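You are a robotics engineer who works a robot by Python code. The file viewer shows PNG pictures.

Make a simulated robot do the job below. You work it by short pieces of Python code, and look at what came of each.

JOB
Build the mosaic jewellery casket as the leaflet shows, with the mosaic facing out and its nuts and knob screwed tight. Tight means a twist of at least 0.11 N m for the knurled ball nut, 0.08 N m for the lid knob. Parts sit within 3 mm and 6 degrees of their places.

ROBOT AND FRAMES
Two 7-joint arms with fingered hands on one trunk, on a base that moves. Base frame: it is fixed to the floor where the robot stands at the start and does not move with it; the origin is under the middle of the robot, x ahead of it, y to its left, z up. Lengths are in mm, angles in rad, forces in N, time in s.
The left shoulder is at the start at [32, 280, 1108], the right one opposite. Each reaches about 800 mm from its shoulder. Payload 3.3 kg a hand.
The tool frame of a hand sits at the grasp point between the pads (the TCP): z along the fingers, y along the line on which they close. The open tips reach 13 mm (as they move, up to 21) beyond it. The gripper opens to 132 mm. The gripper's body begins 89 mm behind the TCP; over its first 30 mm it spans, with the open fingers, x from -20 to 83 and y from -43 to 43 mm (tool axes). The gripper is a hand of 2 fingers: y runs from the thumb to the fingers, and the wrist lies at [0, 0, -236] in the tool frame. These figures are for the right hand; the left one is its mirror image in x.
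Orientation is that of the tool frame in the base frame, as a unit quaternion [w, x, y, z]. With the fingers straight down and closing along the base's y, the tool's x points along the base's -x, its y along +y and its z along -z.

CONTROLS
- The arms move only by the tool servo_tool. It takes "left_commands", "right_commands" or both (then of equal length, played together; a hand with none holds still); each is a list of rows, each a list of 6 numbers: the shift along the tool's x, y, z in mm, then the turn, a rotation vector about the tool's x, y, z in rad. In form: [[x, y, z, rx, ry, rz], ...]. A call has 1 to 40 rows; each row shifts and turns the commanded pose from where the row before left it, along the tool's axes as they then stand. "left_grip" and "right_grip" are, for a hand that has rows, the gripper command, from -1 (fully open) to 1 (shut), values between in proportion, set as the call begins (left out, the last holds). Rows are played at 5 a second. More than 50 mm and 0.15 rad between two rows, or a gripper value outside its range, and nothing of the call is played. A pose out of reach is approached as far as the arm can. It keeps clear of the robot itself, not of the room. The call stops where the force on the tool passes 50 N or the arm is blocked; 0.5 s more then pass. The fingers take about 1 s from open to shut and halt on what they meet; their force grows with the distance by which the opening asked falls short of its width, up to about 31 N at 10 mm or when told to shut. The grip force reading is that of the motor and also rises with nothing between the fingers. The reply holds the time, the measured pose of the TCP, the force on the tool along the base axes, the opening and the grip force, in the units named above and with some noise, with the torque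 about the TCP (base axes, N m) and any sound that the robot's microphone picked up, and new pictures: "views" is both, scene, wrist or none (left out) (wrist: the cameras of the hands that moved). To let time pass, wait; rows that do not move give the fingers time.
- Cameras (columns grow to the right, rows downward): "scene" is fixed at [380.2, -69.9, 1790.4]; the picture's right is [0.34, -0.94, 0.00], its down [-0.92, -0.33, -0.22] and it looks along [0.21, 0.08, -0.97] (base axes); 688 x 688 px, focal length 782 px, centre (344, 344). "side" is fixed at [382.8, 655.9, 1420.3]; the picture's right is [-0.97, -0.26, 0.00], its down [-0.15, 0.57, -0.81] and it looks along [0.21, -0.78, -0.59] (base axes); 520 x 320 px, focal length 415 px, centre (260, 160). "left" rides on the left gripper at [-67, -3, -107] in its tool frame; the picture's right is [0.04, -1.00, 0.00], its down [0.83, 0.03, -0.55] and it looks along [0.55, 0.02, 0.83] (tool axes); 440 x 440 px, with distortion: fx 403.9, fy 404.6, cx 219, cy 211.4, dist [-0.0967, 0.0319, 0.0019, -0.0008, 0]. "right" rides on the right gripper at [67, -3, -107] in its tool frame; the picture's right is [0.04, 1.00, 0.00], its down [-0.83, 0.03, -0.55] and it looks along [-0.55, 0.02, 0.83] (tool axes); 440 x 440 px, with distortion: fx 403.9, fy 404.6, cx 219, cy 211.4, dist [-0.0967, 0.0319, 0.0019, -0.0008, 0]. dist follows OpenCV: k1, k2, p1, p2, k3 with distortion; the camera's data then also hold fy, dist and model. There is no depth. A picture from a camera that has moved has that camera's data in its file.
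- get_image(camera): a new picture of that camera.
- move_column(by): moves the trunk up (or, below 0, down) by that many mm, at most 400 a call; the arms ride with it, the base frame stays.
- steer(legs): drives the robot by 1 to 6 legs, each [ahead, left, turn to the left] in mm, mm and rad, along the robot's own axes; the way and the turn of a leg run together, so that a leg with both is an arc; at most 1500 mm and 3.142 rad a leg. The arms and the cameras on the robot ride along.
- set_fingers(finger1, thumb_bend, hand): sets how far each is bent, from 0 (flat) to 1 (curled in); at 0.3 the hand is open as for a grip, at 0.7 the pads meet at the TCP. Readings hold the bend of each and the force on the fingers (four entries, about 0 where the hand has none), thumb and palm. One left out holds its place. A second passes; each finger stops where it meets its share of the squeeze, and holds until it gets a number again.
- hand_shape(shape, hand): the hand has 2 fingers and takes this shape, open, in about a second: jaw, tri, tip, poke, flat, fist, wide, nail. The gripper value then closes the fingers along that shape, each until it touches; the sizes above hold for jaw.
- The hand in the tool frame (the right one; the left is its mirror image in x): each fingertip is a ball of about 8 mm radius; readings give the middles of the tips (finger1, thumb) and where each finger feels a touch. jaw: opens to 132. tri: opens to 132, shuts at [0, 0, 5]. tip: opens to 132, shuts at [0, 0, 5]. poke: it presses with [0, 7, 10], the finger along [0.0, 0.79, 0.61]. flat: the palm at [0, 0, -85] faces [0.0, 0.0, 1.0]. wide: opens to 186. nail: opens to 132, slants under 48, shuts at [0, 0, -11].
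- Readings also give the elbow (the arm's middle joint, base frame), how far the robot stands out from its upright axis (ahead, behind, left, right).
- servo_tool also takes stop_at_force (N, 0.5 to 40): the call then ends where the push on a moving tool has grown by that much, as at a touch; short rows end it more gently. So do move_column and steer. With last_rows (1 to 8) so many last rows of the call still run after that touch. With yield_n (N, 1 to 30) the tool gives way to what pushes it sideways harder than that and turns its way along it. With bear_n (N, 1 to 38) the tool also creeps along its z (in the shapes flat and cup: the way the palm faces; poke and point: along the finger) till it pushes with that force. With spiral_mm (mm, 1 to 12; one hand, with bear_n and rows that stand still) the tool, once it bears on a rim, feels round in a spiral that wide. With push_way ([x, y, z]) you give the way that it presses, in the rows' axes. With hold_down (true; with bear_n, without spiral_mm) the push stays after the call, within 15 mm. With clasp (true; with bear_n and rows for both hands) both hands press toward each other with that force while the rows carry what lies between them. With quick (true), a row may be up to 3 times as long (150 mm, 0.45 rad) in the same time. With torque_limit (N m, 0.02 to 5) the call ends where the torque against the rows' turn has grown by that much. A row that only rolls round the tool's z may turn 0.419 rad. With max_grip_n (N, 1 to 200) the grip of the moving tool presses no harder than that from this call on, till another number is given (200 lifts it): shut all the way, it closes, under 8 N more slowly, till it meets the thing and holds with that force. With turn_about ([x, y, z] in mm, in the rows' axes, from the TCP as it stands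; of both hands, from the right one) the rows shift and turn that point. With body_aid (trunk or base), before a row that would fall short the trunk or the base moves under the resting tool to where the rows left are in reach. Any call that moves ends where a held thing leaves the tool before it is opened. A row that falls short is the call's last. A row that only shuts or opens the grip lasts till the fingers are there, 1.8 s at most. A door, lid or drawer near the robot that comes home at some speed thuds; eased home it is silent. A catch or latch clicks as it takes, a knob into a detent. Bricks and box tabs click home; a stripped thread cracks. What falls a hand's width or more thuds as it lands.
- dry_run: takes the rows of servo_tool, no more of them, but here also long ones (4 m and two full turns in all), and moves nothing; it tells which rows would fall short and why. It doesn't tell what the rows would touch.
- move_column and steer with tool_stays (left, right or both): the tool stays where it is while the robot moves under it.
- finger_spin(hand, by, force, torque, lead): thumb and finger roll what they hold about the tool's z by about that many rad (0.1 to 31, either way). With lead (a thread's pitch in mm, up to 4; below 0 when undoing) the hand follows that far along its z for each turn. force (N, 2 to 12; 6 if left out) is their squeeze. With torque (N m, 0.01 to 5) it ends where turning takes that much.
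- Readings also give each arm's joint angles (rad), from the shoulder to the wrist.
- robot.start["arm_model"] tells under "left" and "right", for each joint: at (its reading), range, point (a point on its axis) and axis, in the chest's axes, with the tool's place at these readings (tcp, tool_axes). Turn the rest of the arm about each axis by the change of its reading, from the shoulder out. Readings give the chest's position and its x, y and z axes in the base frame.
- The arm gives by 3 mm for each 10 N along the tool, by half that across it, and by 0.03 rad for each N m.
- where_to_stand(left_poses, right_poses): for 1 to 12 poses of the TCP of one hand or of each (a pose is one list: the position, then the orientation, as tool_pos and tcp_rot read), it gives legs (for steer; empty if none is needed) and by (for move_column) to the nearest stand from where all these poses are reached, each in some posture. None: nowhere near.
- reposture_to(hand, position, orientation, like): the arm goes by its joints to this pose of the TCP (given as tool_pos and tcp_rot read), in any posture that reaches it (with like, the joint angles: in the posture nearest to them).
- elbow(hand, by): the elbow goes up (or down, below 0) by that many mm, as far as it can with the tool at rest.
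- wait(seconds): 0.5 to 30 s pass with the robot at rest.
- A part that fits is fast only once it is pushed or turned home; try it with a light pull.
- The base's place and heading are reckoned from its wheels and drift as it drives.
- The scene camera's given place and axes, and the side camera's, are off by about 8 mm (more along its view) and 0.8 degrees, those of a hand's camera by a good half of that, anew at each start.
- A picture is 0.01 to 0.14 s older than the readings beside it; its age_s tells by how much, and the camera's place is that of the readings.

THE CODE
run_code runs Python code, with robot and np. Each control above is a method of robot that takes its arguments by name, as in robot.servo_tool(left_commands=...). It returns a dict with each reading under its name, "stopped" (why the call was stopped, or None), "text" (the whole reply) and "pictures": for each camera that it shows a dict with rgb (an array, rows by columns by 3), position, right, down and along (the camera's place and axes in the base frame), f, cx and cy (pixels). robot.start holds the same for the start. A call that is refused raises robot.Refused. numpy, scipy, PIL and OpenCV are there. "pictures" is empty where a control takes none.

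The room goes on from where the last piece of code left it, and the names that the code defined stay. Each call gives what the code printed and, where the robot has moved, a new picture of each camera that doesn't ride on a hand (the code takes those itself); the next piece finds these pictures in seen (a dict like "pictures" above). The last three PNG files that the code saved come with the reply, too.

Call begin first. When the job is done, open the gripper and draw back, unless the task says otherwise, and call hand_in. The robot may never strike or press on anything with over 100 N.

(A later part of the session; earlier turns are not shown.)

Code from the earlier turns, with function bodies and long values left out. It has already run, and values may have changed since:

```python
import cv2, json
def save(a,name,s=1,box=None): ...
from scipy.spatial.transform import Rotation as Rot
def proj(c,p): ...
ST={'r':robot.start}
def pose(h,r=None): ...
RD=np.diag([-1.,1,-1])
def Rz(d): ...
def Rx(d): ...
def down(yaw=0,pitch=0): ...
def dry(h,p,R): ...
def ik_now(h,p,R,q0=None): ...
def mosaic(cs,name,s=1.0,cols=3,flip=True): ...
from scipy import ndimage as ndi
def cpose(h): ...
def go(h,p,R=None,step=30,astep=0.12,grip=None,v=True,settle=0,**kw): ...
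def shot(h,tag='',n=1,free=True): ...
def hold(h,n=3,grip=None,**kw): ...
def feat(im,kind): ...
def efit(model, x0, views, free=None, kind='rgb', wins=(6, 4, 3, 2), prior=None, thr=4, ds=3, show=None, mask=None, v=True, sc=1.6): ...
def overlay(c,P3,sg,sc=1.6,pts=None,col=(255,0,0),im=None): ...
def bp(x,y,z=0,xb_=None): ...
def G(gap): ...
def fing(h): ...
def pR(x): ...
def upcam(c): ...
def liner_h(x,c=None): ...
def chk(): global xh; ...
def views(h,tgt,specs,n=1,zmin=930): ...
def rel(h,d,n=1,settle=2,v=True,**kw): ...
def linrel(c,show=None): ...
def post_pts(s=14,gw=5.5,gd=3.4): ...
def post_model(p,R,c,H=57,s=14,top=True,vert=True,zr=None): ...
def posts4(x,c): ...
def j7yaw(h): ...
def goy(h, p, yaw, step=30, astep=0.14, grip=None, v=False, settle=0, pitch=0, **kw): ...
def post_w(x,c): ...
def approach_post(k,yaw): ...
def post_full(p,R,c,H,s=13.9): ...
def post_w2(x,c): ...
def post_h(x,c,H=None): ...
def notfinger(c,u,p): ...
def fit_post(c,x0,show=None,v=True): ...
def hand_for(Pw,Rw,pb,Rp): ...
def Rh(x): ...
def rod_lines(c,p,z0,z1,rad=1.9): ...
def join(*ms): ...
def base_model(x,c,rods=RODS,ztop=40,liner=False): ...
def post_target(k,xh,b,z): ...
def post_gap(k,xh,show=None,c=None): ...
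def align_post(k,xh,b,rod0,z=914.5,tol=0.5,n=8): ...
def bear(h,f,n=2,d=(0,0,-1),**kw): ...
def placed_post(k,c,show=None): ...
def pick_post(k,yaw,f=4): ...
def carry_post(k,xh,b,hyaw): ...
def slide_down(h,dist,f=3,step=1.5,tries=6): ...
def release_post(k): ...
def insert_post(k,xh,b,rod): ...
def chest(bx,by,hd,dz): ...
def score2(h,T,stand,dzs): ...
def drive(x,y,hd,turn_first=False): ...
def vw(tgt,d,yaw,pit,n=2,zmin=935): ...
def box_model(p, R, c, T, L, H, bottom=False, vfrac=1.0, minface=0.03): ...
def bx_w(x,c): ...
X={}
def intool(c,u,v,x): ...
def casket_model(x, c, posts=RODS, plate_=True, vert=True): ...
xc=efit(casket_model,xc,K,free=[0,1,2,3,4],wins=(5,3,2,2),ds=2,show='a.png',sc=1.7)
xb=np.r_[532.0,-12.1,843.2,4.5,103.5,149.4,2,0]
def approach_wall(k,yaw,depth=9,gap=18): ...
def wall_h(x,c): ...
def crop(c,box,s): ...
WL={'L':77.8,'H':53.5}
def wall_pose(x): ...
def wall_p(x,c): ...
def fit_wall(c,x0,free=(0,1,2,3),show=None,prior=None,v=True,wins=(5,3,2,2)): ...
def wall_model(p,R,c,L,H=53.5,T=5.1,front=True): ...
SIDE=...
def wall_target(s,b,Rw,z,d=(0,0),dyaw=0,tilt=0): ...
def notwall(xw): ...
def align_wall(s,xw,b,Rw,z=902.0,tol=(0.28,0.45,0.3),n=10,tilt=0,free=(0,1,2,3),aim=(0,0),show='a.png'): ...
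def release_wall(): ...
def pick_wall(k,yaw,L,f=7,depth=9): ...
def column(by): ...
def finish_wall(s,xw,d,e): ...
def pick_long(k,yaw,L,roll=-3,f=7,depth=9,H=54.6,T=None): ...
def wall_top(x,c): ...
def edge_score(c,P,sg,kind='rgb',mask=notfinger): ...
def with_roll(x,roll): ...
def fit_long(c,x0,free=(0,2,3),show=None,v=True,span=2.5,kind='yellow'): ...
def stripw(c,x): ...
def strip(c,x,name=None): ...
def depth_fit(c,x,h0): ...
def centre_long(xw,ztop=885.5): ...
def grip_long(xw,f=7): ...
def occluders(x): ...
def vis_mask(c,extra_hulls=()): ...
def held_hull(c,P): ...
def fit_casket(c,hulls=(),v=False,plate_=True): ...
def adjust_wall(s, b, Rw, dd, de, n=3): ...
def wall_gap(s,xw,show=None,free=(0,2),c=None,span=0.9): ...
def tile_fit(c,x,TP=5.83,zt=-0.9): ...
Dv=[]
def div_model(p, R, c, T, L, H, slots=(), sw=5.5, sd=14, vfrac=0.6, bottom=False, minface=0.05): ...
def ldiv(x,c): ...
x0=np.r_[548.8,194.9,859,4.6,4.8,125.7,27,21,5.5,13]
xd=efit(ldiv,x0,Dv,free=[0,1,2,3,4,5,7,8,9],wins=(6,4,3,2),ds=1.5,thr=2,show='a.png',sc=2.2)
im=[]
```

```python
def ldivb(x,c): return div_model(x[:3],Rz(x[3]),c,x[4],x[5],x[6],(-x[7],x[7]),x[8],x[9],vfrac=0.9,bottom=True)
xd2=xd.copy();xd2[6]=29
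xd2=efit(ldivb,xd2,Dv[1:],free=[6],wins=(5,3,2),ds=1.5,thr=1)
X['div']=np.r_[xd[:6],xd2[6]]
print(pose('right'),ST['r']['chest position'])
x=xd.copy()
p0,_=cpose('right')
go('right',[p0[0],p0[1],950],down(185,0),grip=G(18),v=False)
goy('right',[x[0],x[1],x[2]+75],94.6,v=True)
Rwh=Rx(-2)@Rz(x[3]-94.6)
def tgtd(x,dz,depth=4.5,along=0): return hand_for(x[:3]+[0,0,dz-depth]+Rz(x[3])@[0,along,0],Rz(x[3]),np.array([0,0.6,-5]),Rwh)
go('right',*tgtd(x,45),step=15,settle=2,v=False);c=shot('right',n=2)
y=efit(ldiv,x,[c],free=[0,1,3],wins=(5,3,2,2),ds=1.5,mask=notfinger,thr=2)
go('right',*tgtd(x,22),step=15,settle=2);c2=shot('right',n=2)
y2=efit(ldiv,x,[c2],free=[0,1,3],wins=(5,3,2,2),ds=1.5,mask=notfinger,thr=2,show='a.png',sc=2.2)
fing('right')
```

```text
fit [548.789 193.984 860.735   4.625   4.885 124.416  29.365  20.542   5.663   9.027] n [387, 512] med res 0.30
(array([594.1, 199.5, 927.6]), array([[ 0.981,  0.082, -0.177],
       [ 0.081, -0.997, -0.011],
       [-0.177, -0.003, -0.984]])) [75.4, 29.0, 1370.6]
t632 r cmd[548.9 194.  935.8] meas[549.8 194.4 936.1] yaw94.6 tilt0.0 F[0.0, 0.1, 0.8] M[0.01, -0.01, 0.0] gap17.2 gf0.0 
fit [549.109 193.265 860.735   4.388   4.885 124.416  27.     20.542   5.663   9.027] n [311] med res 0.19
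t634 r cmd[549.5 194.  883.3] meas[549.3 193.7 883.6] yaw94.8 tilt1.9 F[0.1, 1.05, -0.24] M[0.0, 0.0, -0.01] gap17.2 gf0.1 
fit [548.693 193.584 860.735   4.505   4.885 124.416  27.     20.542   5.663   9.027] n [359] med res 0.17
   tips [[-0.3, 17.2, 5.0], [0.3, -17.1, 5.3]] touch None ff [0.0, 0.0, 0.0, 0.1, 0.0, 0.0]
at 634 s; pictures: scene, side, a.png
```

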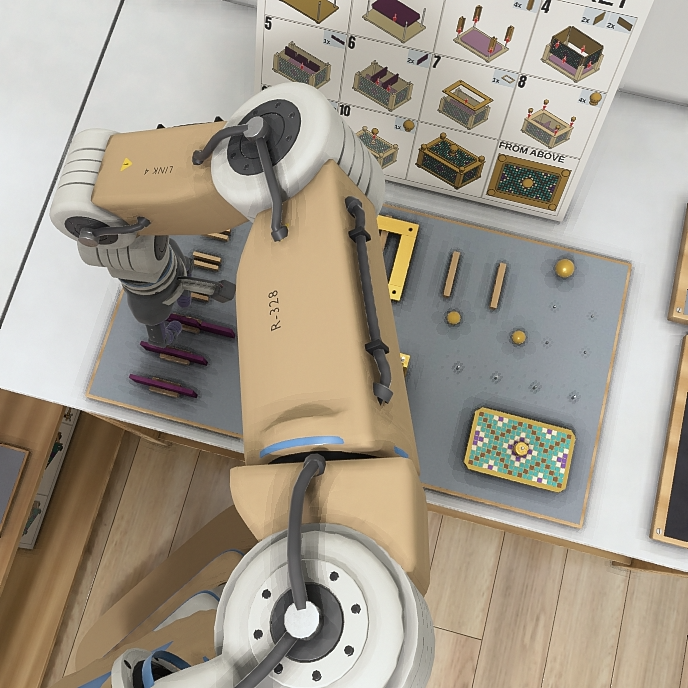

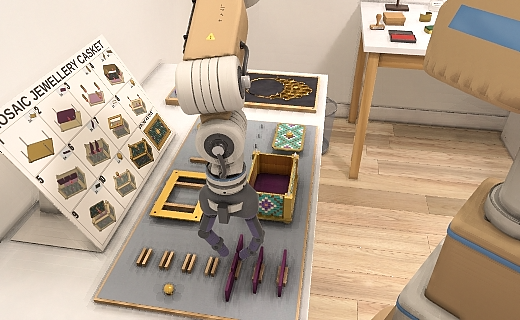

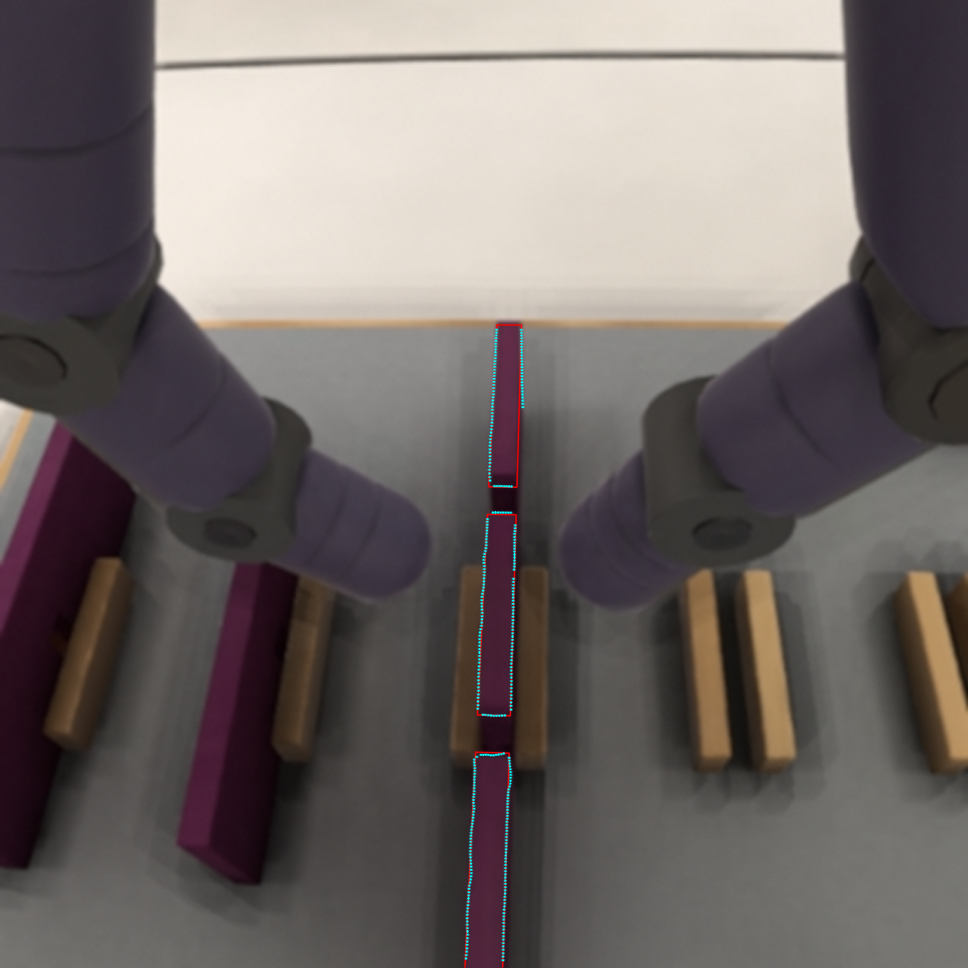

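```python
x=xd.copy();x[:2]=(y[:2]+y2[:2]+xd[:2])/3;x[3]=4.55
r=go('right',*tgtd(x,0),step=4,settle=2,stop_at_force=3);fing('right')
c0=shot('right',n=2)
def div_p(x,c): 
    p,R=wall_pose(x);return div_model(p,R,c,5.0,124.5,29.5,(-20.6,20.6),5.7,9,minface=0.03)
print(np.round(wall_pose([0.6,-2,0,-90,0,4.5])[1],2), np.round(Rwh,2))
xh=efit(div_p,[0.6,-2,0,-90,0,4.5],[upcam(c0)],free=[0,2,3,4,5],wins=(5,3,2,2),ds=1.5,mask=notfinger,thr=2,prior=[2,3,3,2,1])
r=hold('right',6,grip=1,max_grip_n=7);fing('right')
c1=shot('right',n=2)
xh=efit(div_p,xh,[upcam(c1)],free=[0,2,3,4,5],wins=(5,3,2,2),ds=1.5,mask=notfinger,thr=2,prior=[2,3,3,2,1],show='a.png',sc=2.2)
```

```text
t636 r cmd[549.6 193.7 861.1] meas[549.7 193.7 860. ] yaw94.8 tilt1.9 F[0.15, 0.15, -0.28] M[0.02, 0.0, -0.01] gap17.2 gf0.1 
   tips [[-0.3, 17.2, 5.0], [0.3, -17.1, 5.3]] touch None ff [0.0, 0.0, 0.0, 0.0, 0.0, 0.0]
[[ 0.    1.    0.  ]
 [-1.    0.    0.03]
 [ 0.03 -0.    1.  ]] [[ 0.    1.    0.  ]
 [-1.    0.    0.03]
 [ 0.03 -0.    1.  ]]
fit [  0.431  -2.     -1.758 -90.255   1.305   3.85 ] n [434] med res 0.20
t638 r cmd[549.6 193.7 861.1] meas[549.7 193.7 860. ] yaw94.8 tilt1.9 F[0.31, 0.1, 0.14] M[-0.02, -0.01, -0.01] gap2.2 gf7.0 
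   tips [[0.6, 8.7, 5.5], [0.6, -7.7, 4.4]] touch [[-0.3, 3.3, 4.6], [0.0, -2.5, 4.7]] ff [6.2, 0.0, 0.0, 0.0, 6.4, 0.0]
fit [  1.317  -2.     -1.709 -90.291   1.616   4.393] n [470] med res 0.22
at 638 s; pictures: scene, side, a.png
```

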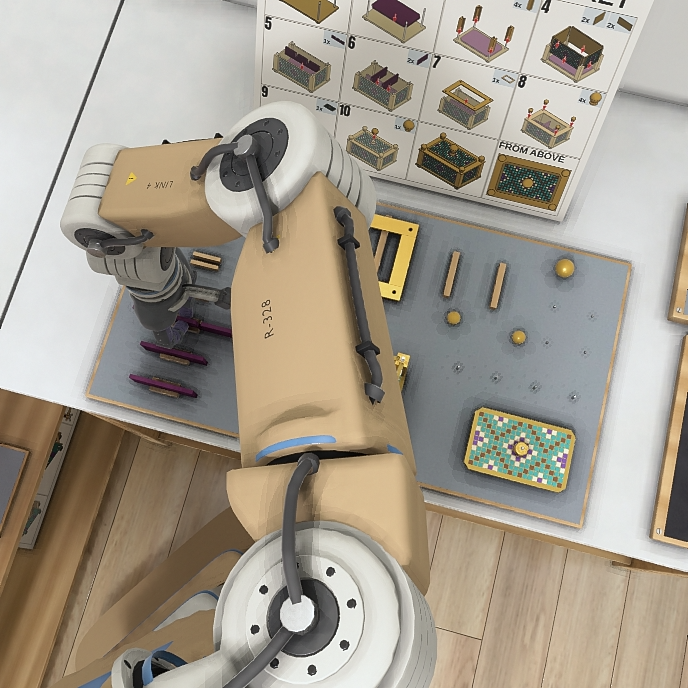

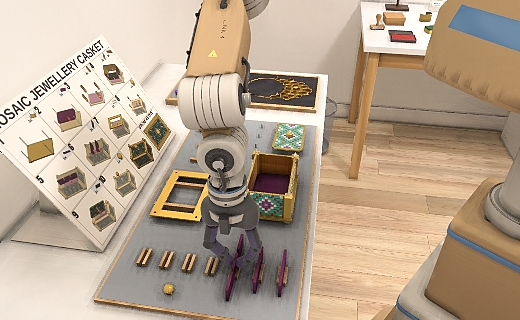

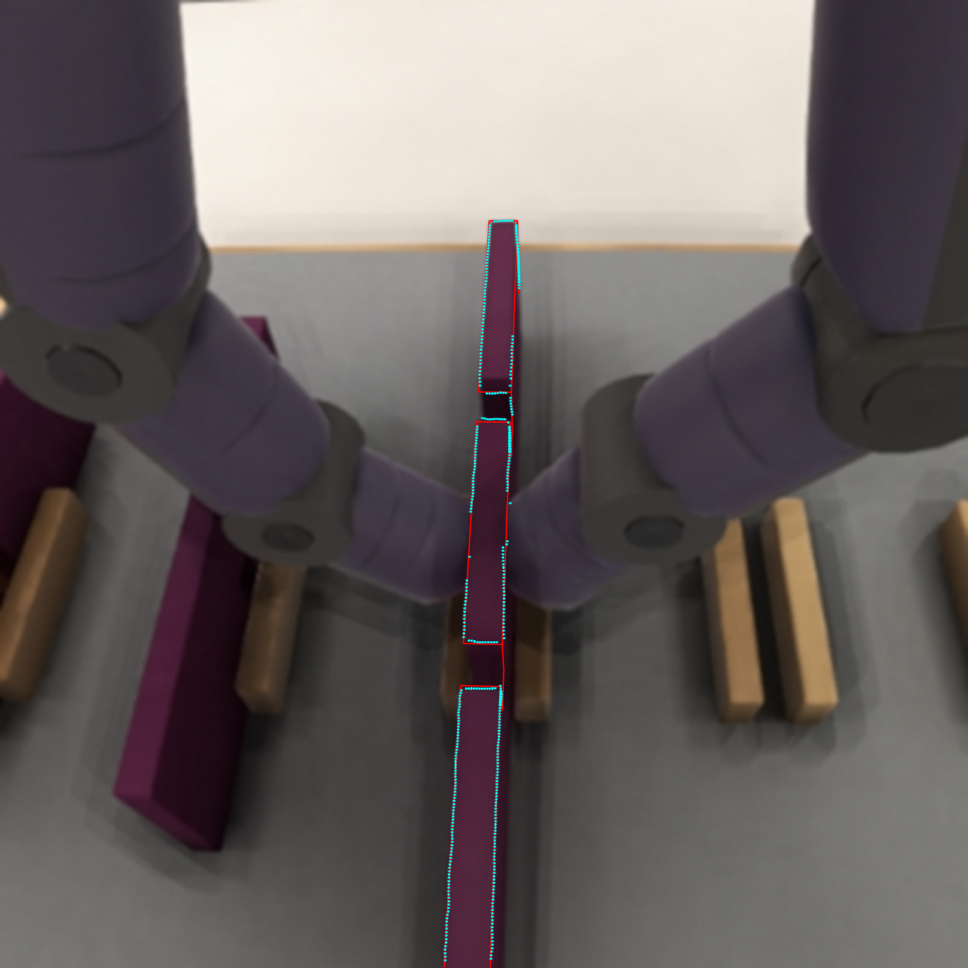

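```python
r=rel('right',[0,0,16],8,stop_at_force=4);fing('right')
r=rel('right',[0,0,64],4)
c3=shot('right',n=3)
def ldiv_h(x,c,L=124.5,sl=20.7,sw=5.7,ch=1.3,T=5.0):
    p,R=wall_pose(x);vl=R.T@(c['position']-p);a=T/2;P=[];sg=[]
    def add(a_,b_):
        P.append(a_);P.append(b_);sg.append((len(P)-2,len(P)-1))
    ys=[-L/2,-sl-sw/2-ch,-sl+sw/2+ch,sl-sw/2-ch,sl+sw/2+ch,L/2]
    for i in(0,2,4):
        add((a,ys[i],0),(a,ys[i+1],0));add((-a,ys[i],0),(-a,ys[i+1],0))
    sgn=np.sign(vl[1])
    add((a,-sgn*L/2,0),(-a,-sgn*L/2,0))
    for s in(-sl,sl):
        # near rim of the slot (silhouette) and the far chamfer's lower edge
        yn=s+sgn*(sw/2+ch);yl=s+sgn*sw/2
        if abs(vl[1]-yn)>vl[2]: add((a,yn,0),(-a,yn,0))
        else: add((a,yl,-ch),(-a,yl,-ch))
        add((a,s-sgn*sw/2,-ch),(-a,s-sgn*sw/2,-ch))
    return np.array(P,float)@R.T+p,sg
for cc in(c0,c1,c3):
    a=efit(ldiv_h,[1,-2,0,-90.2,0,4.3],[upcam(cc)],free=[0,3,4,5],wins=(5,3,2,2),ds=1.2,mask=notfinger,thr=2,prior=[2,3,2,1])
    a=efit(ldiv_h,a,[upcam(cc)],free=[0,2,3,4,5],wins=(3,2,2),ds=1.2,mask=notfinger,thr=2,prior=[2,3,3,2,1],show='a.png',sc=2.4)
save(np.hstack([cv2.resize(cc['rgb'][85:440,180:270],None,fx=4,fy=4,interpolation=cv2.INTER_CUBIC) for cc in(c0,c1,c3)]).astype(np.float32).__pow__(0.7).__mul__(255**0.3).astype(np.uint8),'b.png')
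```

```text
t640 r cmd[549.7 193.7 876.9] meas[549.9 194.2 875.4] yaw94.8 tilt1.9 F[0.24, -0.18, -0.26] M[-0.02, -0.01, 0.01] gap2.2 gf7.1 
   tips [[0.6, 8.7, 5.5], [0.6, -7.7, 4.4]] touch [[-0.1, 2.9, 4.1], [0.6, -2.0, 5.4]] ff [6.3, 0.0, 0.1, 0.0, 6.2, 0.0]
t642 r cmd[549.7 193.7 940.9] meas[550.  193.5 941.3] yaw94.6 tilt1.8 F[-0.08, -0.28, 0.3] M[0.0, 0.0, -0.03] gap2.2 gf6.7 
fit [  0.332  -2.      0.    -90.243   0.883   5.696] n [505] med res 0.29
fit [  0.434  -2.     -1.387 -90.246   1.912   3.794] n [508] med res 0.19
fit [  1.294  -2.      0.    -90.251   3.269   4.491] n [464] med res 0.19
fit [  1.338  -2.     -0.737 -90.269   3.53    3.771] n [464] med res 0.17
fit [ -0.278  -2.      0.    -90.199  -7.332  22.908] n [386] med res 0.20
fit [ -0.163  -2.      3.391 -90.083  -6.448  21.064] n [401] med res 0.12
at 642 s; pictures: scene, side, a.png, b.png
```

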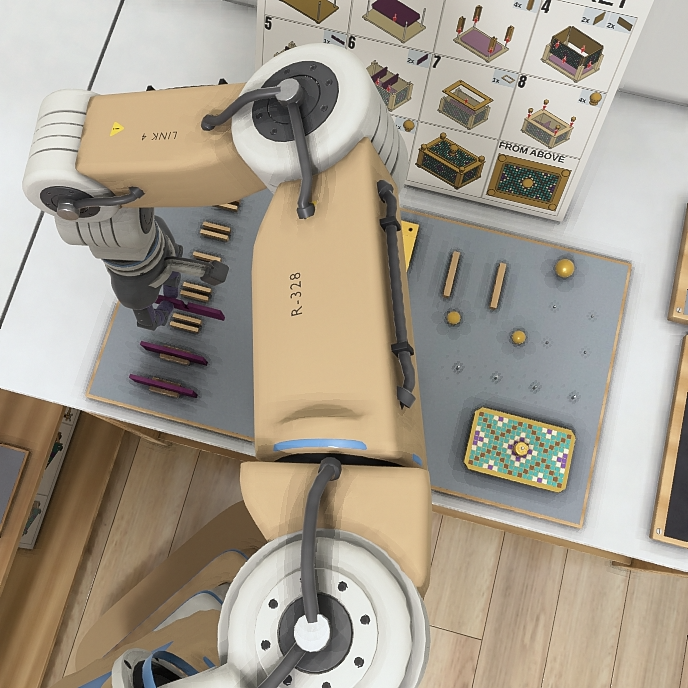

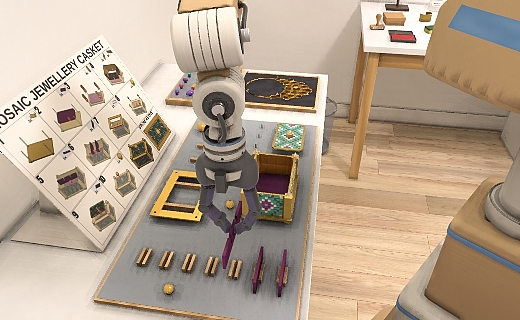

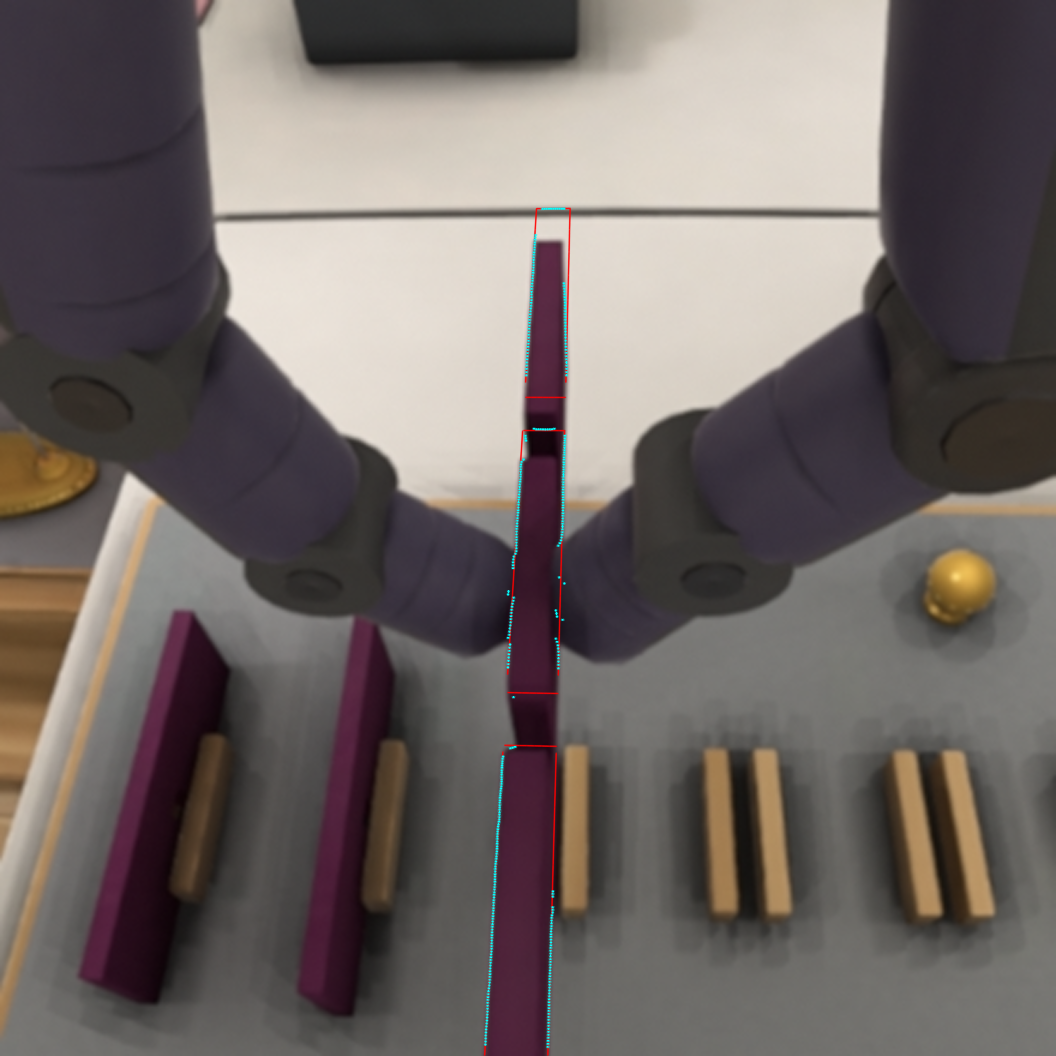

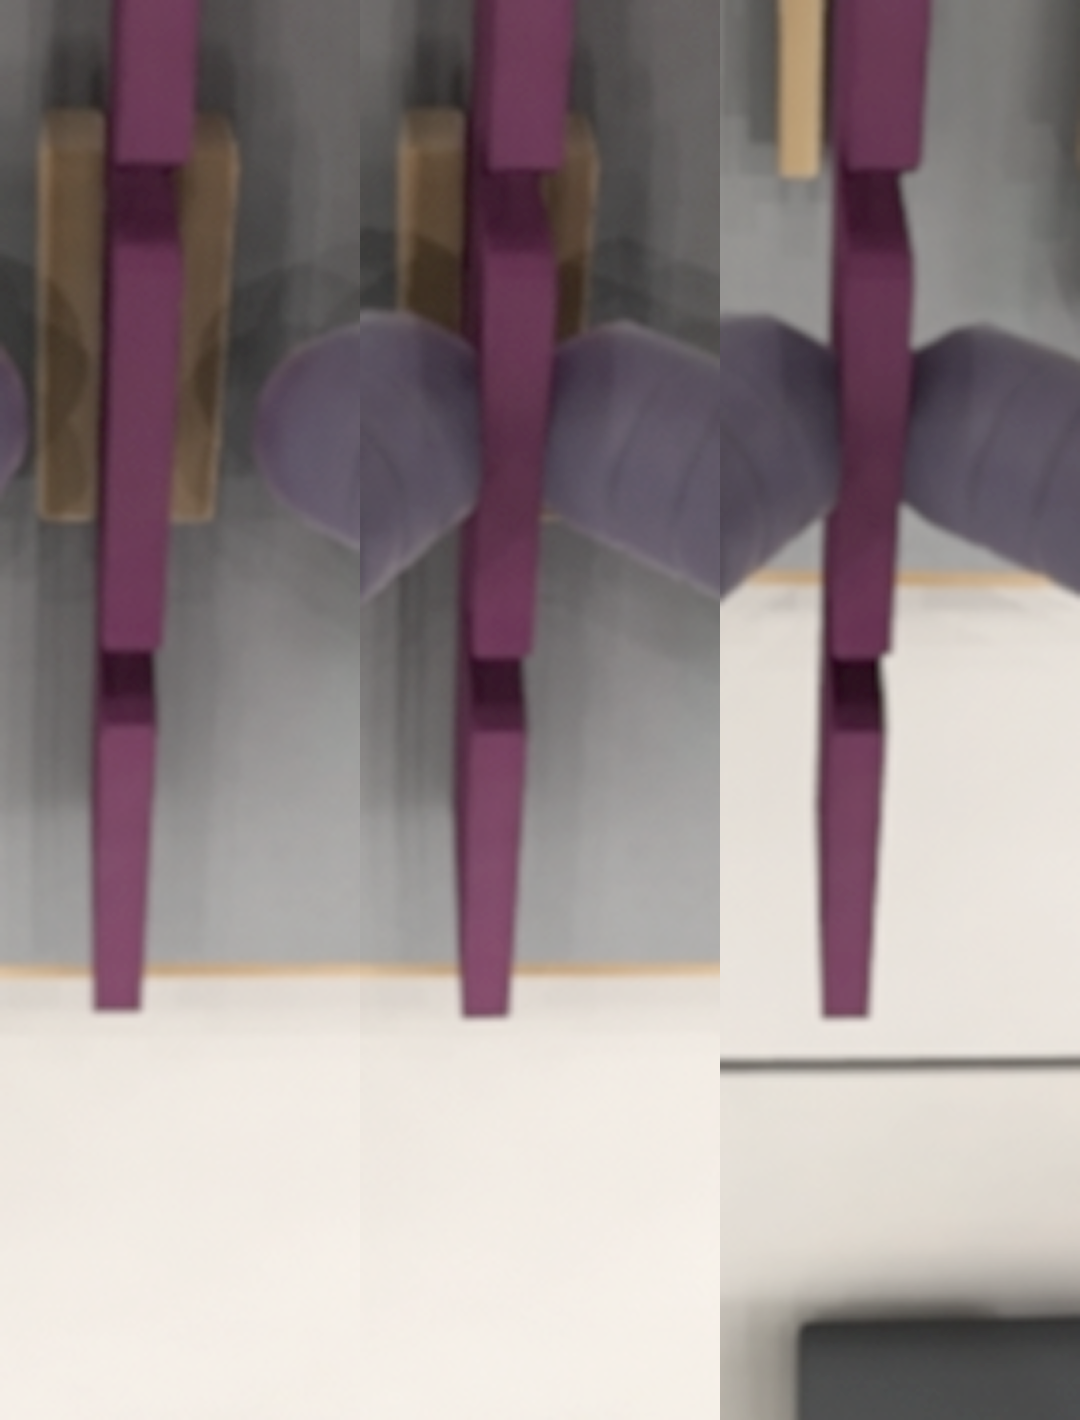

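```python
def sil_model(x,c,L=124.5,H=29.4,T=5.0,cuts=((-27,-14),(14,27)),bcuts=()):
    p,R=wall_pose(x);vl=R.T@(c['position']-p);a=T/2;P=[];sg=[]
    def add(a_,b_):
        P.append(a_);P.append(b_);sg.append((len(P)-2,len(P)-1))
    def spans(cu):
        ys=[-L/2]+[v for k in cu for v in k]+[L/2];return list(zip(ys[::2],ys[1::2]))
    for s in(1,-1):
        if s*vl[0]>a:
            for y0,y1 in spans(bcuts): add((s*a,y0,-H),(s*a,y1,-H))
        else:
            for y0,y1 in spans(cuts): add((s*a,y0,0),(s*a,y1,0))
    return np.array(P,float)@R.T+p,sg
def offfinger(c,u,p): return notfinger(c,u,p) and abs(u[1]-192)>28
xh=np.array([1.3,-2,0,-90.25,0.6,6.0])
for cc in(c0,c1,c3):
  for kind in('purple','rgb'):
    a=efit(sil_model,xh,[upcam(cc)],free=[0,1,3],kind=kind,wins=(3,2,2),ds=1.2,mask=offfinger,thr=2,prior=[2,3,3],show='a.png',sc=2.4)
for z in(945,905,880):
    print(dry('right',[532,-12.7,z],down(94.5))[:200])
    print(ik_now('right',np.array([532,-12.7,z]),down(94.5),ST['r']['right_joint angles'])[:3])
```

```text
fit [  0.911  -2.352   0.    -90.141   0.6     6.   ] n [190] med res 0.17
Traceback (most recent call last):
  File "code101", line 17, in <module>
    a=efit(sil_model,xh,[upcam(cc)],free=[0,1,3],kind=kind,wins=(3,2,2),ds=1.2,mask=offfinger,thr=2,prior=[2,3,3],show='a.png',sc=2.4)
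  File "code21", line 56, in efit
    s=least_squares(fun,x[free],loss='soft_l1',f_scale=0.5,diff_step=None);x[free]=s.x
  File "code21", line 53, in fun
    P3,_=model(xx,c);pp=P3[I]+T[:,None]*(P3[J]-P3[I]);res.append(((proj(c,pp)-Q)*N).sum(1))
                        ~~^^^
IndexError: index 8 is out of bounds for axis 0 with size 8
at 642 s; pictures: a.png
```

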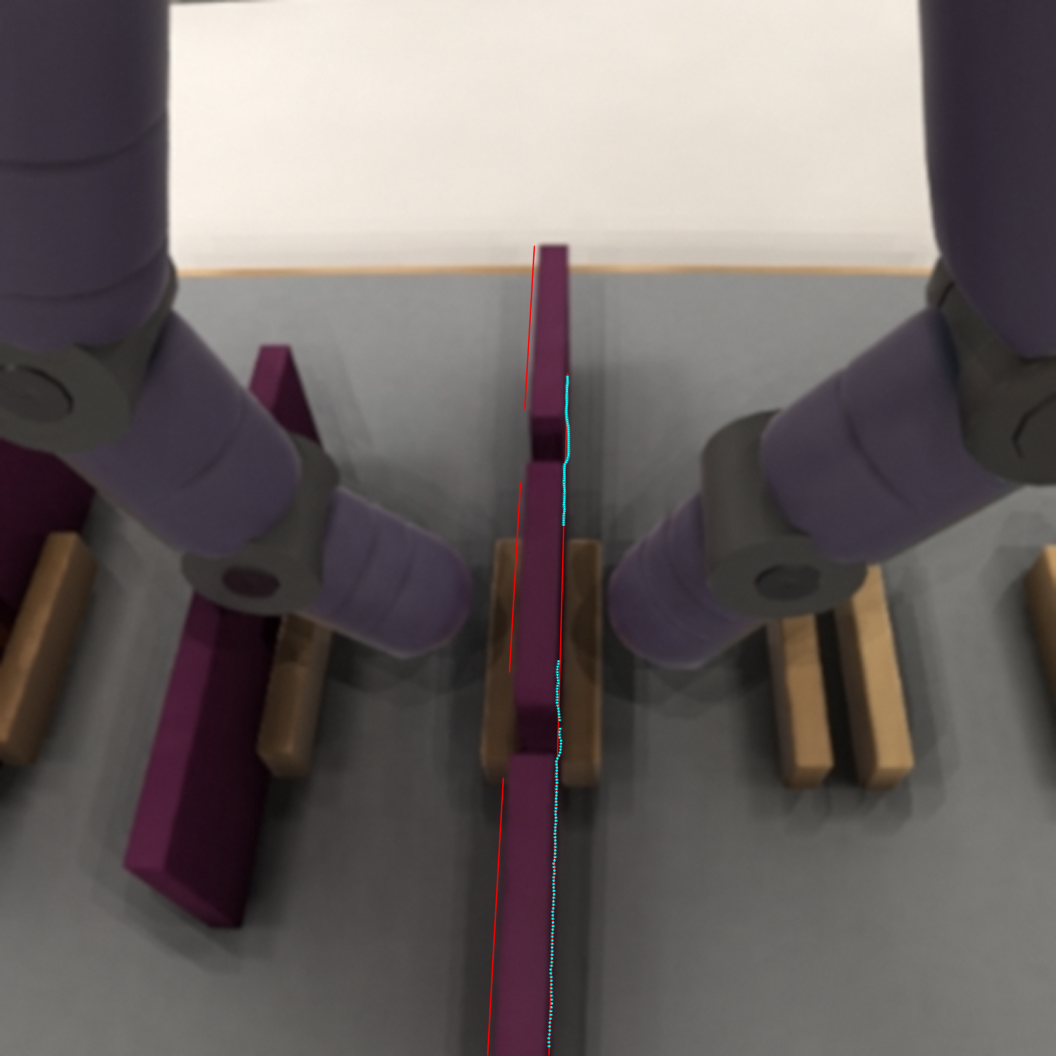

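```python
def sil_model(x,c,L=124.5,H=29.4,T=5.0,cuts=((-27,-14),(14,27)),bcuts=(),side=1):
    p,R=wall_pose(x);a=T/2;P=[];sg=[]
    def add(a_,b_):
        P.append(a_);P.append(b_);sg.append((len(P)-2,len(P)-1))
    def spans(cu):
        ys=[-L/2]+[v for k in cu for v in k]+[L/2];return list(zip(ys[::2],ys[1::2]))
    for y0,y1 in spans(bcuts): add((side*a,y0,-H),(side*a,y1,-H))
    for y0,y1 in spans(cuts): add((-side*a,y0,0),(-side*a,y1,0))
    return np.array(P,float)@R.T+p,sg
p_,R_=wall_pose(xh);vl=R_.T@(upcam(c3)['position']-p_);print(vl)
sd_=int(np.sign(vl[0]))
for cc,l0 in((c0,0.4),(c1,1.3),(c3,1.3)):
  for kind in('purple','rgb'):
    x0=xh.copy();x0[0]=l0
    a=efit(lambda x,c:sil_model(x,c,side=sd_),x0,[upcam(cc)],free=[0,1,3],kind=kind,wins=(3,2,2),ds=1.2,mask=offfinger,thr=2,prior=[2,3,3],show='a.png',sc=2.4)
for z in(945,905,880):
    print(dry('right',[532,-12.7,z],down(94.5))[:200])
    print(ik_now('right',np.array([532,-12.7,z]),down(94.5),ST['r']['right_joint angles'])[:3])
```

```text
[  6.481 -64.611 102.591]
fit [  0.365  -1.076   0.    -90.259   0.6     6.   ] n [362] med res 0.22
fit [  0.257  -1.936   0.    -90.166   0.6     6.   ] n [346] med res 0.16
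fit [  1.087  -2.8     0.    -90.29    0.6     6.   ] n [361] med res 0.17
fit [  1.039  -3.254   0.    -90.201   0.6     6.   ] n [356] med res 0.15
fit [  1.013  -1.984   0.    -90.231   0.6     6.   ] n [359] med res 0.44
fit [  1.096  -2.318   0.    -90.203   0.6     6.   ] n [332] med res 0.19
every row is in reach
right fingertips at the last pose, as now bent (base frame): [[524.0, -14.0, 938.0], [541.0, -13.0, 939.0]]
(array([ 0.972,  1.429, -1.557,  2.245, -1.146, -0.417,  0.138]), np.float64(1.1718571004216928e-13), np.float64(0.26816612948243))
every row is in reach
right fingertips at the last pose, as now bent (base frame): [[524.0, -14.0, 898.0], [541.0, -13.0, 899.0]]
(array([ 0.802,  1.366, -1.52 ,  2.119, -1.006, -0.476,  0.022]), np.float64(2.49399488080602e-13), np.float64(0.3939765410679965))
every row is in reach
right fingertips at the last pose, as now bent (base frame): [[524.0, -14.0, 873.0], [541.0, -13.0, 874.0]]
(array([ 0.712,  1.321, -1.5  ,  2.035, -0.925, -0.497, -0.049]), np.float64(3.82374993451825e-13), np.float64(0.47841406654966123))
at 642 s; pictures: scene, side, a.png
```

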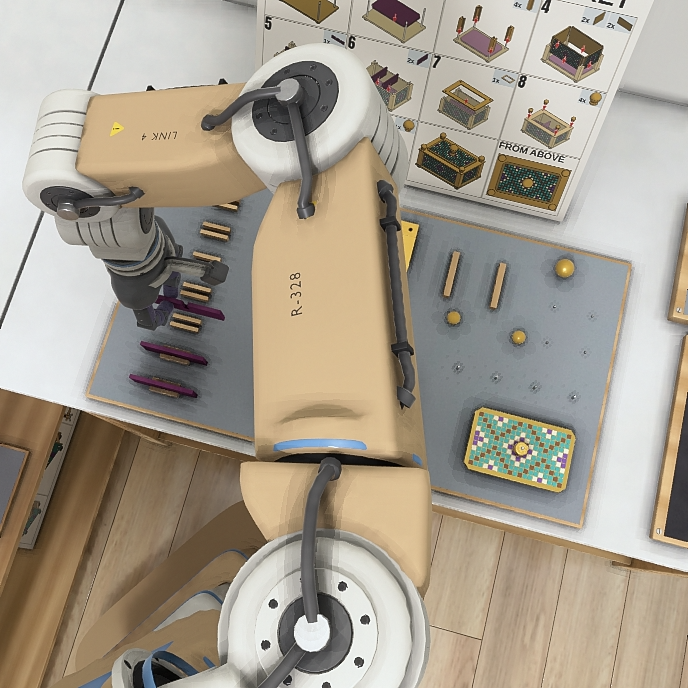

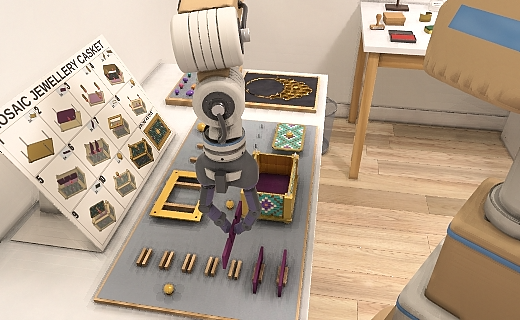

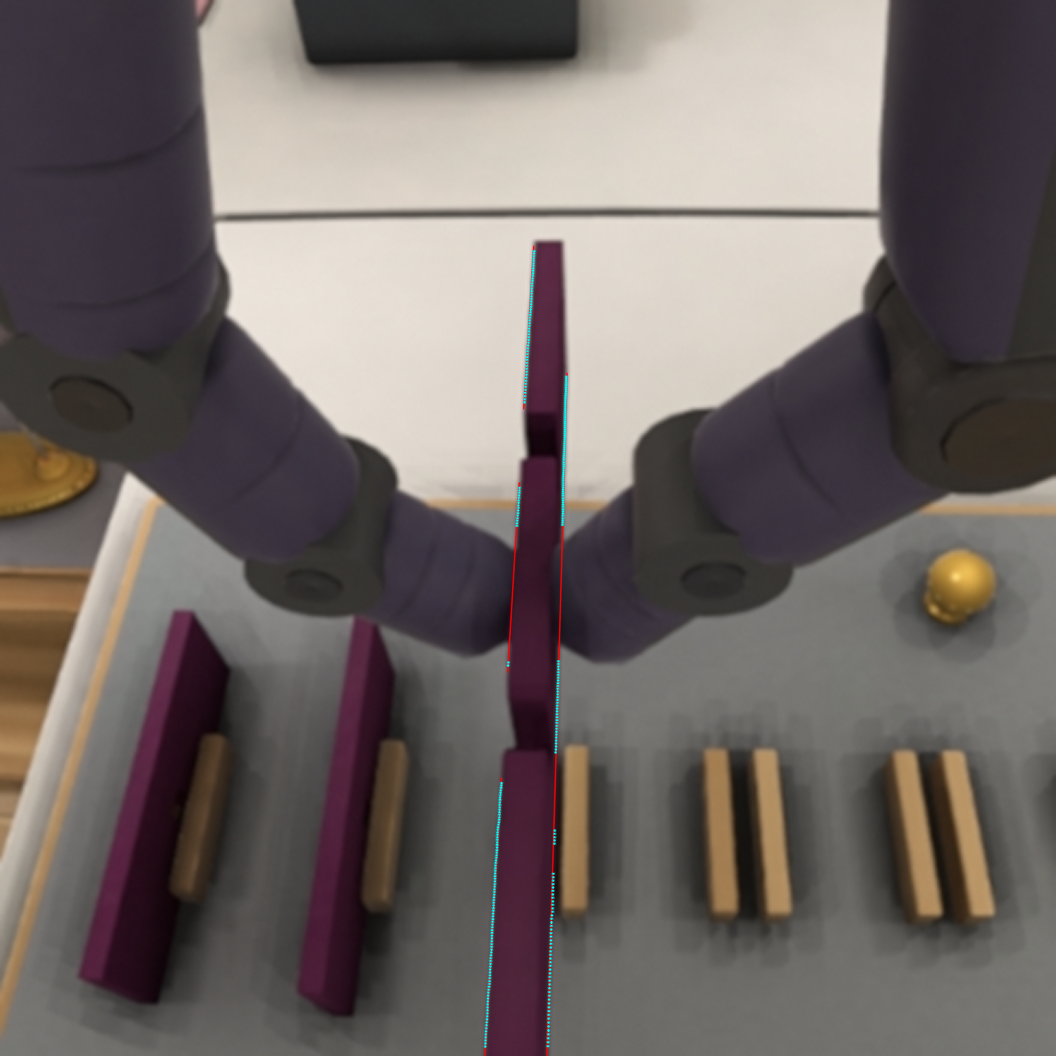

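```python
xh=np.array([1.07,-2.3,0,-90.21,0.6,6.0]);DH=29.4
def held_b(x,H=DH):
    p,R=wall_pose(x);return p+R@[0,0,-H],R
b,Rw=held_b(xh)
def dtarget(loc,z,dyaw=0,rot=0,b_=None,Rw_=None):
    return hand_for(bp(loc[0],loc[1],0)+[0,0,z-xb[2]],Rz(xb[3]+rot+dyaw),b if b_ is None else b_,Rw if Rw_ is None else Rw_)
rel('right',[0,0,9],1,v=False)
p,R=dtarget((0,0),921);r=go('right',p,R,step=20,stop_at_force=None) if False else go('right',p,R,step=20)
p,R=dtarget((0,0),902.5);r=go('right',p,R,step=4,settle=2,stop_at_force=3)
c=shot('right',n=3)
def tops_model(x,c,parts='NFLR',outer=True,posts=True):
    # x: cx,cy,z,yaw, wall top height
    P=[];sg=[]
    def add(a_,b_):
        P.append(bp(*a_,x[4],x));P.append(bp(*b_,x[4],x));sg.append((len(P)-2,len(P)-1))
    for s,k in((-1,'N'),(1,'F')):
        if k in parts:
            for w in([40.45,45.55] if outer else [40.45]): add((s*w,-57),(s*w,57))
    for s,k in((-1,'R'),(1,'L')):
        if k in parts:
            for w in([63.45,68.55] if outer else [63.45]): add((-34,s*w),(34,s*w))
    m=(np.array(P),sg)
    if posts: m=join(m,casket_model(np.r_[x[:4],xc[4:]],c,plate_=False,vert=False))
    return m
def boxpts(x,L,H=DH,T=5.0):
    p,R=wall_pose(x);return np.array([(i*T/2,j*L/2,k) for i in(1,-1) for j in(1,-1) for k in(0,-H)])@R.T+p
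xt0=np.r_[xb[:4],54.7]
hl=held_hull(c,boxpts(xh,124.5))
xt=efit(tops_model,xt0,[c],free=[0,1,3],wins=(5,3,2,2),ds=1.5,mask=vis_mask(c,[hl]),prior=[2,2,0.3],show='a.png',sc=2.4)
```

```text
t645 r cmd[533.2 -13.1 949.2] meas[531.4 -12.9 947.8] yaw94.7 tilt2.4 F[0.2, -0.1, -0.4] M[-0.01, -0.02, 0.0] gap2.2 gf6.7 
t646 r cmd[533.3 -13.1 930.8] meas[532.7 -13.  930. ] yaw94.7 tilt2.4 F[-0.01, 0.47, -0.3] M[0.01, -0.01, -0.04] gap2.2 gf7.1 
fit [531.747 -12.615 843.4     4.45   54.7  ] n [504] med res 0.57
at 647 s; pictures: scene, side, a.png
```

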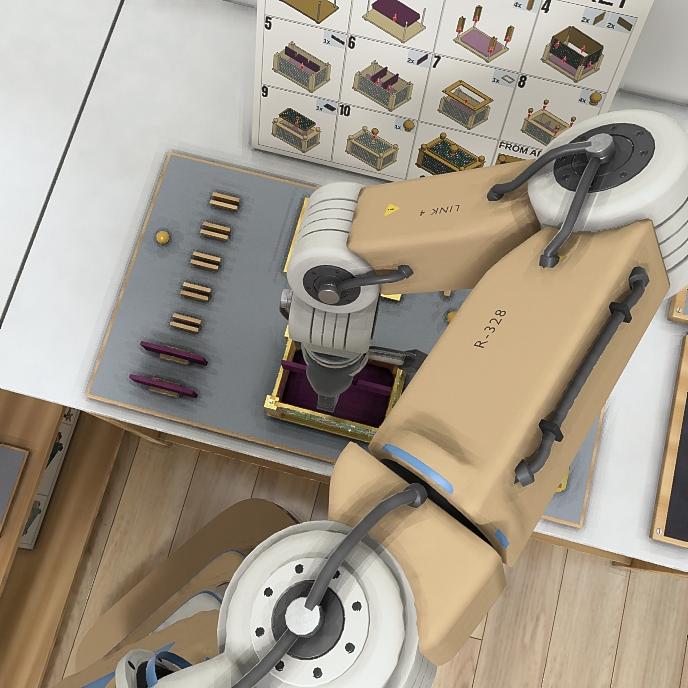

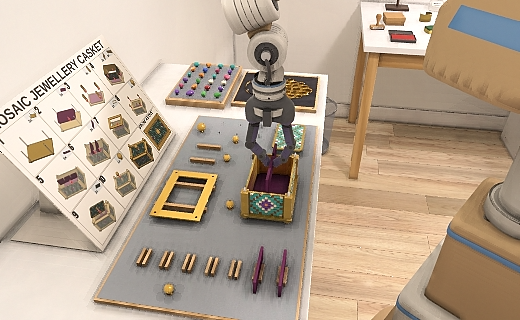

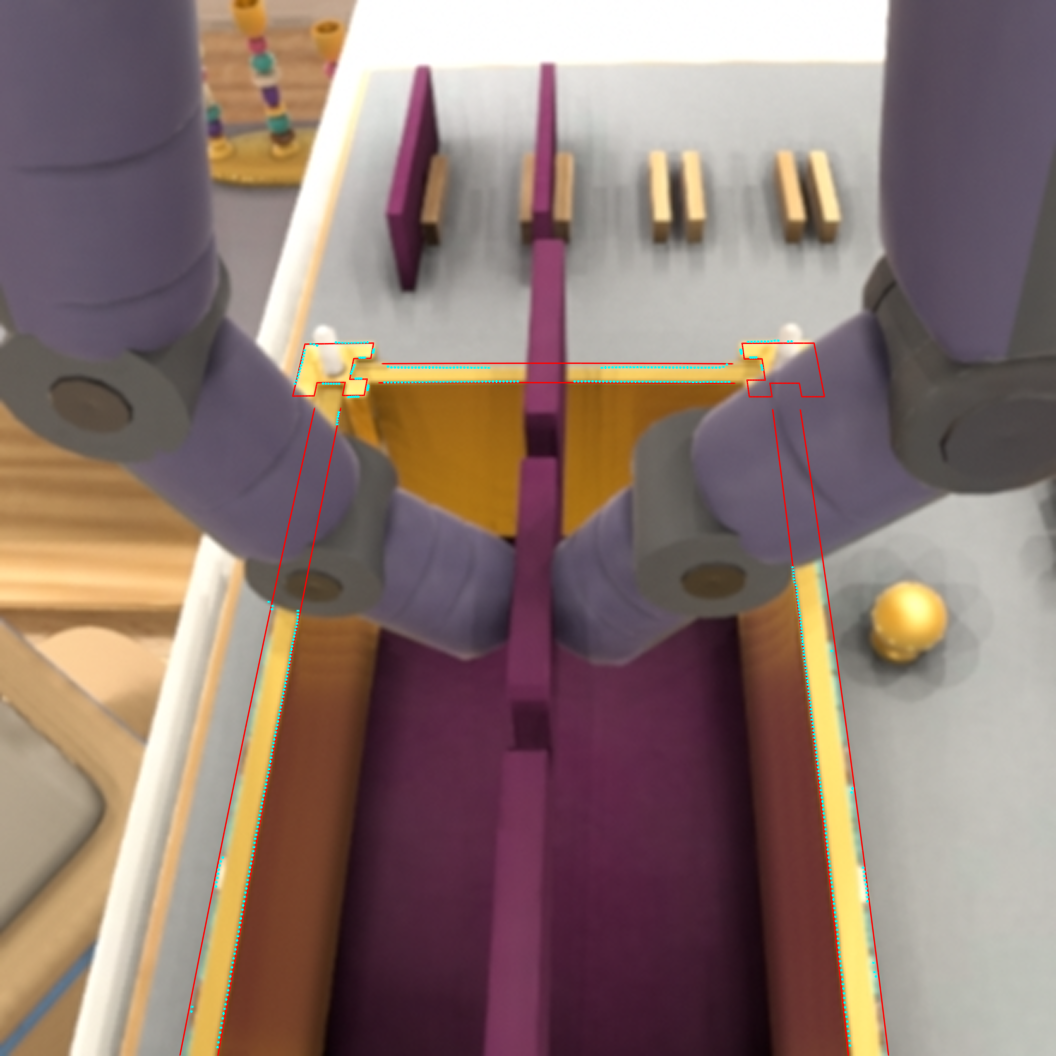

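```python
def fit_tops(c,hulls,show=None,v=False,x0=None):
    return efit(lambda x,c:tops_model(x,c,outer=False),xt0 if x0 is None else x0,[c],free=[0,1,3],wins=(5,3,2,2),ds=1.5,mask=vis_mask(c,hulls),prior=[2,2,0.3],show=show,sc=2.4,v=v)
def div_gap(xh,loc=(0,0),rot=0,L=124.5,c=None,show='a.png'):
    c=c or shot('right',n=3);b,Rw=held_b(xh)
    xt=fit_tops(c,[held_hull(c,boxpts(xh,L))])
    Ru=c['Rt']@RD;pw=c['tcp']+Ru@b;Rc=Rz(xt[3]+rot);d=Rc.T@(pw-bp(*loc,xt[4],xt))
    e=Rot.from_matrix(Rc.T@Ru@Rw).as_euler('xyz',degrees=True)
    print('casket',xt[:4],' bottom rel',d,'tilt, roll, yaw',e)
    if show:
        im=overlay(c,*tops_model(xt,c,outer=False),sc=2.4,col=(0,255,0));u=upcam(c)
        save(overlay(u,boxpts(xh,L),[(0,2),(4,6),(0,4),(2,6),(1,3),(5,7),(1,5),(3,7)],sc=2.4,im=im),show)
    return d,e,c,xt
def align_div(xh,loc,rot,L,z,tol=(0.3,0.35,0.25),n=8,aim=(0,0),tilt=0,gapf=None):
    bias=[np.zeros(3)];b,Rw=held_b(xh);Rc=Rz(xb[3]+rot)
    for i in range(n):
        d,e,c,xt=(gapf or div_gap)(xh,loc,rot,L)
        if abs(d[0]-aim[0])<tol[0] and abs(d[1]-aim[1])<tol[1] and abs(e[2])<tol[2] and abs(d[2]-(z-898.1))<1.5:break
        pc,Rcmd=cpose('right');dc=Rc.T@(pc+Rcmd@RD@b-bp(*loc));ec=Rot.from_matrix(Rc.T@Rcmd@RD@Rw).as_euler('xyz',degrees=True)
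        bias.append(np.r_[(d-dc)[:2],e[2]-ec[2]]);m=np.mean(bias,0)
        p,R=hand_for(bp(*loc,0)+Rc@np.r_[np.array(aim)-m[:2],z-xb[2]],Rz(xb[3]+rot-m[2])@Rx(tilt),b,Rw)
        r=go('right',p,R,step=3,astep=0.03,settle=2,v=False,stop_at_force=3)
        if r['stopped']:break
    return d,e
d,e,_,_=div_gap(xh,c=c)
d,e=align_div(xh,(0,0),0,124.5,901.5)
```

```text
casket [531.736 -12.389 843.4     4.497]  bottom rel [-0.109 -0.144  3.784] tilt, roll, yaw [-0.003 -0.038 -0.03 ]
casket [531.732 -12.392 843.4     4.494]  bottom rel [-0.105 -0.142  3.784] tilt, roll, yaw [-0.003 -0.038 -0.028]
at 647 s; pictures: a.png
```

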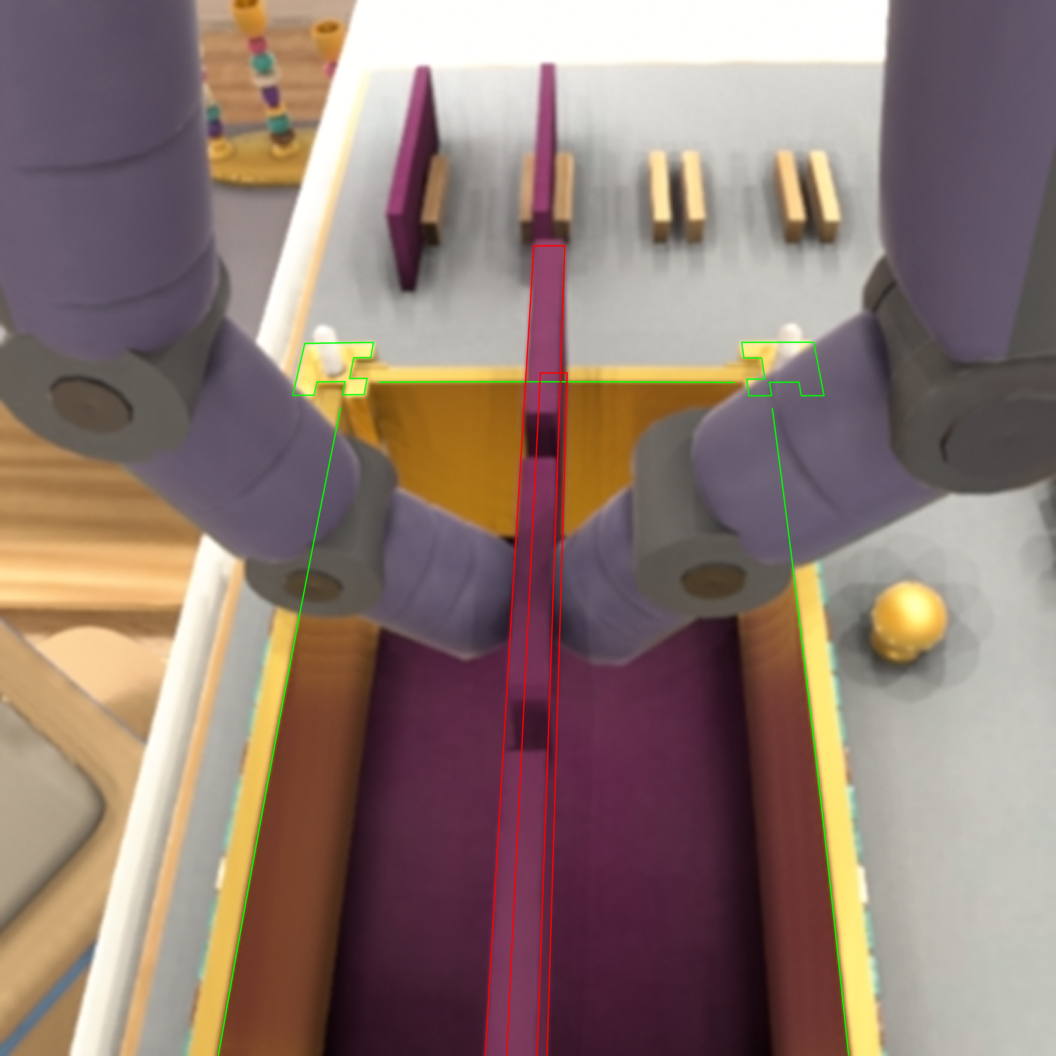

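```python
xh[4:6]=[0.9,6.4]
def ends(c):
    g=feat(c['rgb'],'purple')[...,0];col=g[:,204:219].mean(1);d=np.diff(ndi.gaussian_filter1d(col,0.8))
    k=325+np.argmin(d[325:352]);y0,y1,y2=d[k-1:k+2];return k+0.5+0.5*(y0-y2)/(y0-2*y1+y2)
print(ends(c3),ends(c))
r=bear('right',2.0,13);fing('right')
d,e,c,xt=div_gap(xh);print(ends(c))
```

```text
338.53188828751445 339.7296932339668
t650 r cmd[531.9 -11.8 923. ] meas[531.9 -11.8 923. ] yaw94.7 tilt2.4 F[0.05, 0.02, -0.13] M[-0.02, 0.02, 0.0] gap2.2 gf7.6 
   tips [[0.6, 8.7, 5.5], [0.6, -7.7, 4.4]] touch [[-0.1, 2.6, 4.5], [0.4, -1.3, 5.1]] ff [6.1, 0.0, 0.1, 0.0, 6.3, 0.0]
casket [531.307 -11.313 843.4     4.572]  bottom rel [-0.757  0.393 -3.043] tilt, roll, yaw [-0.011  0.036  0.043]
348.49581186659634
at 650 s; pictures: scene, side, a.png
```

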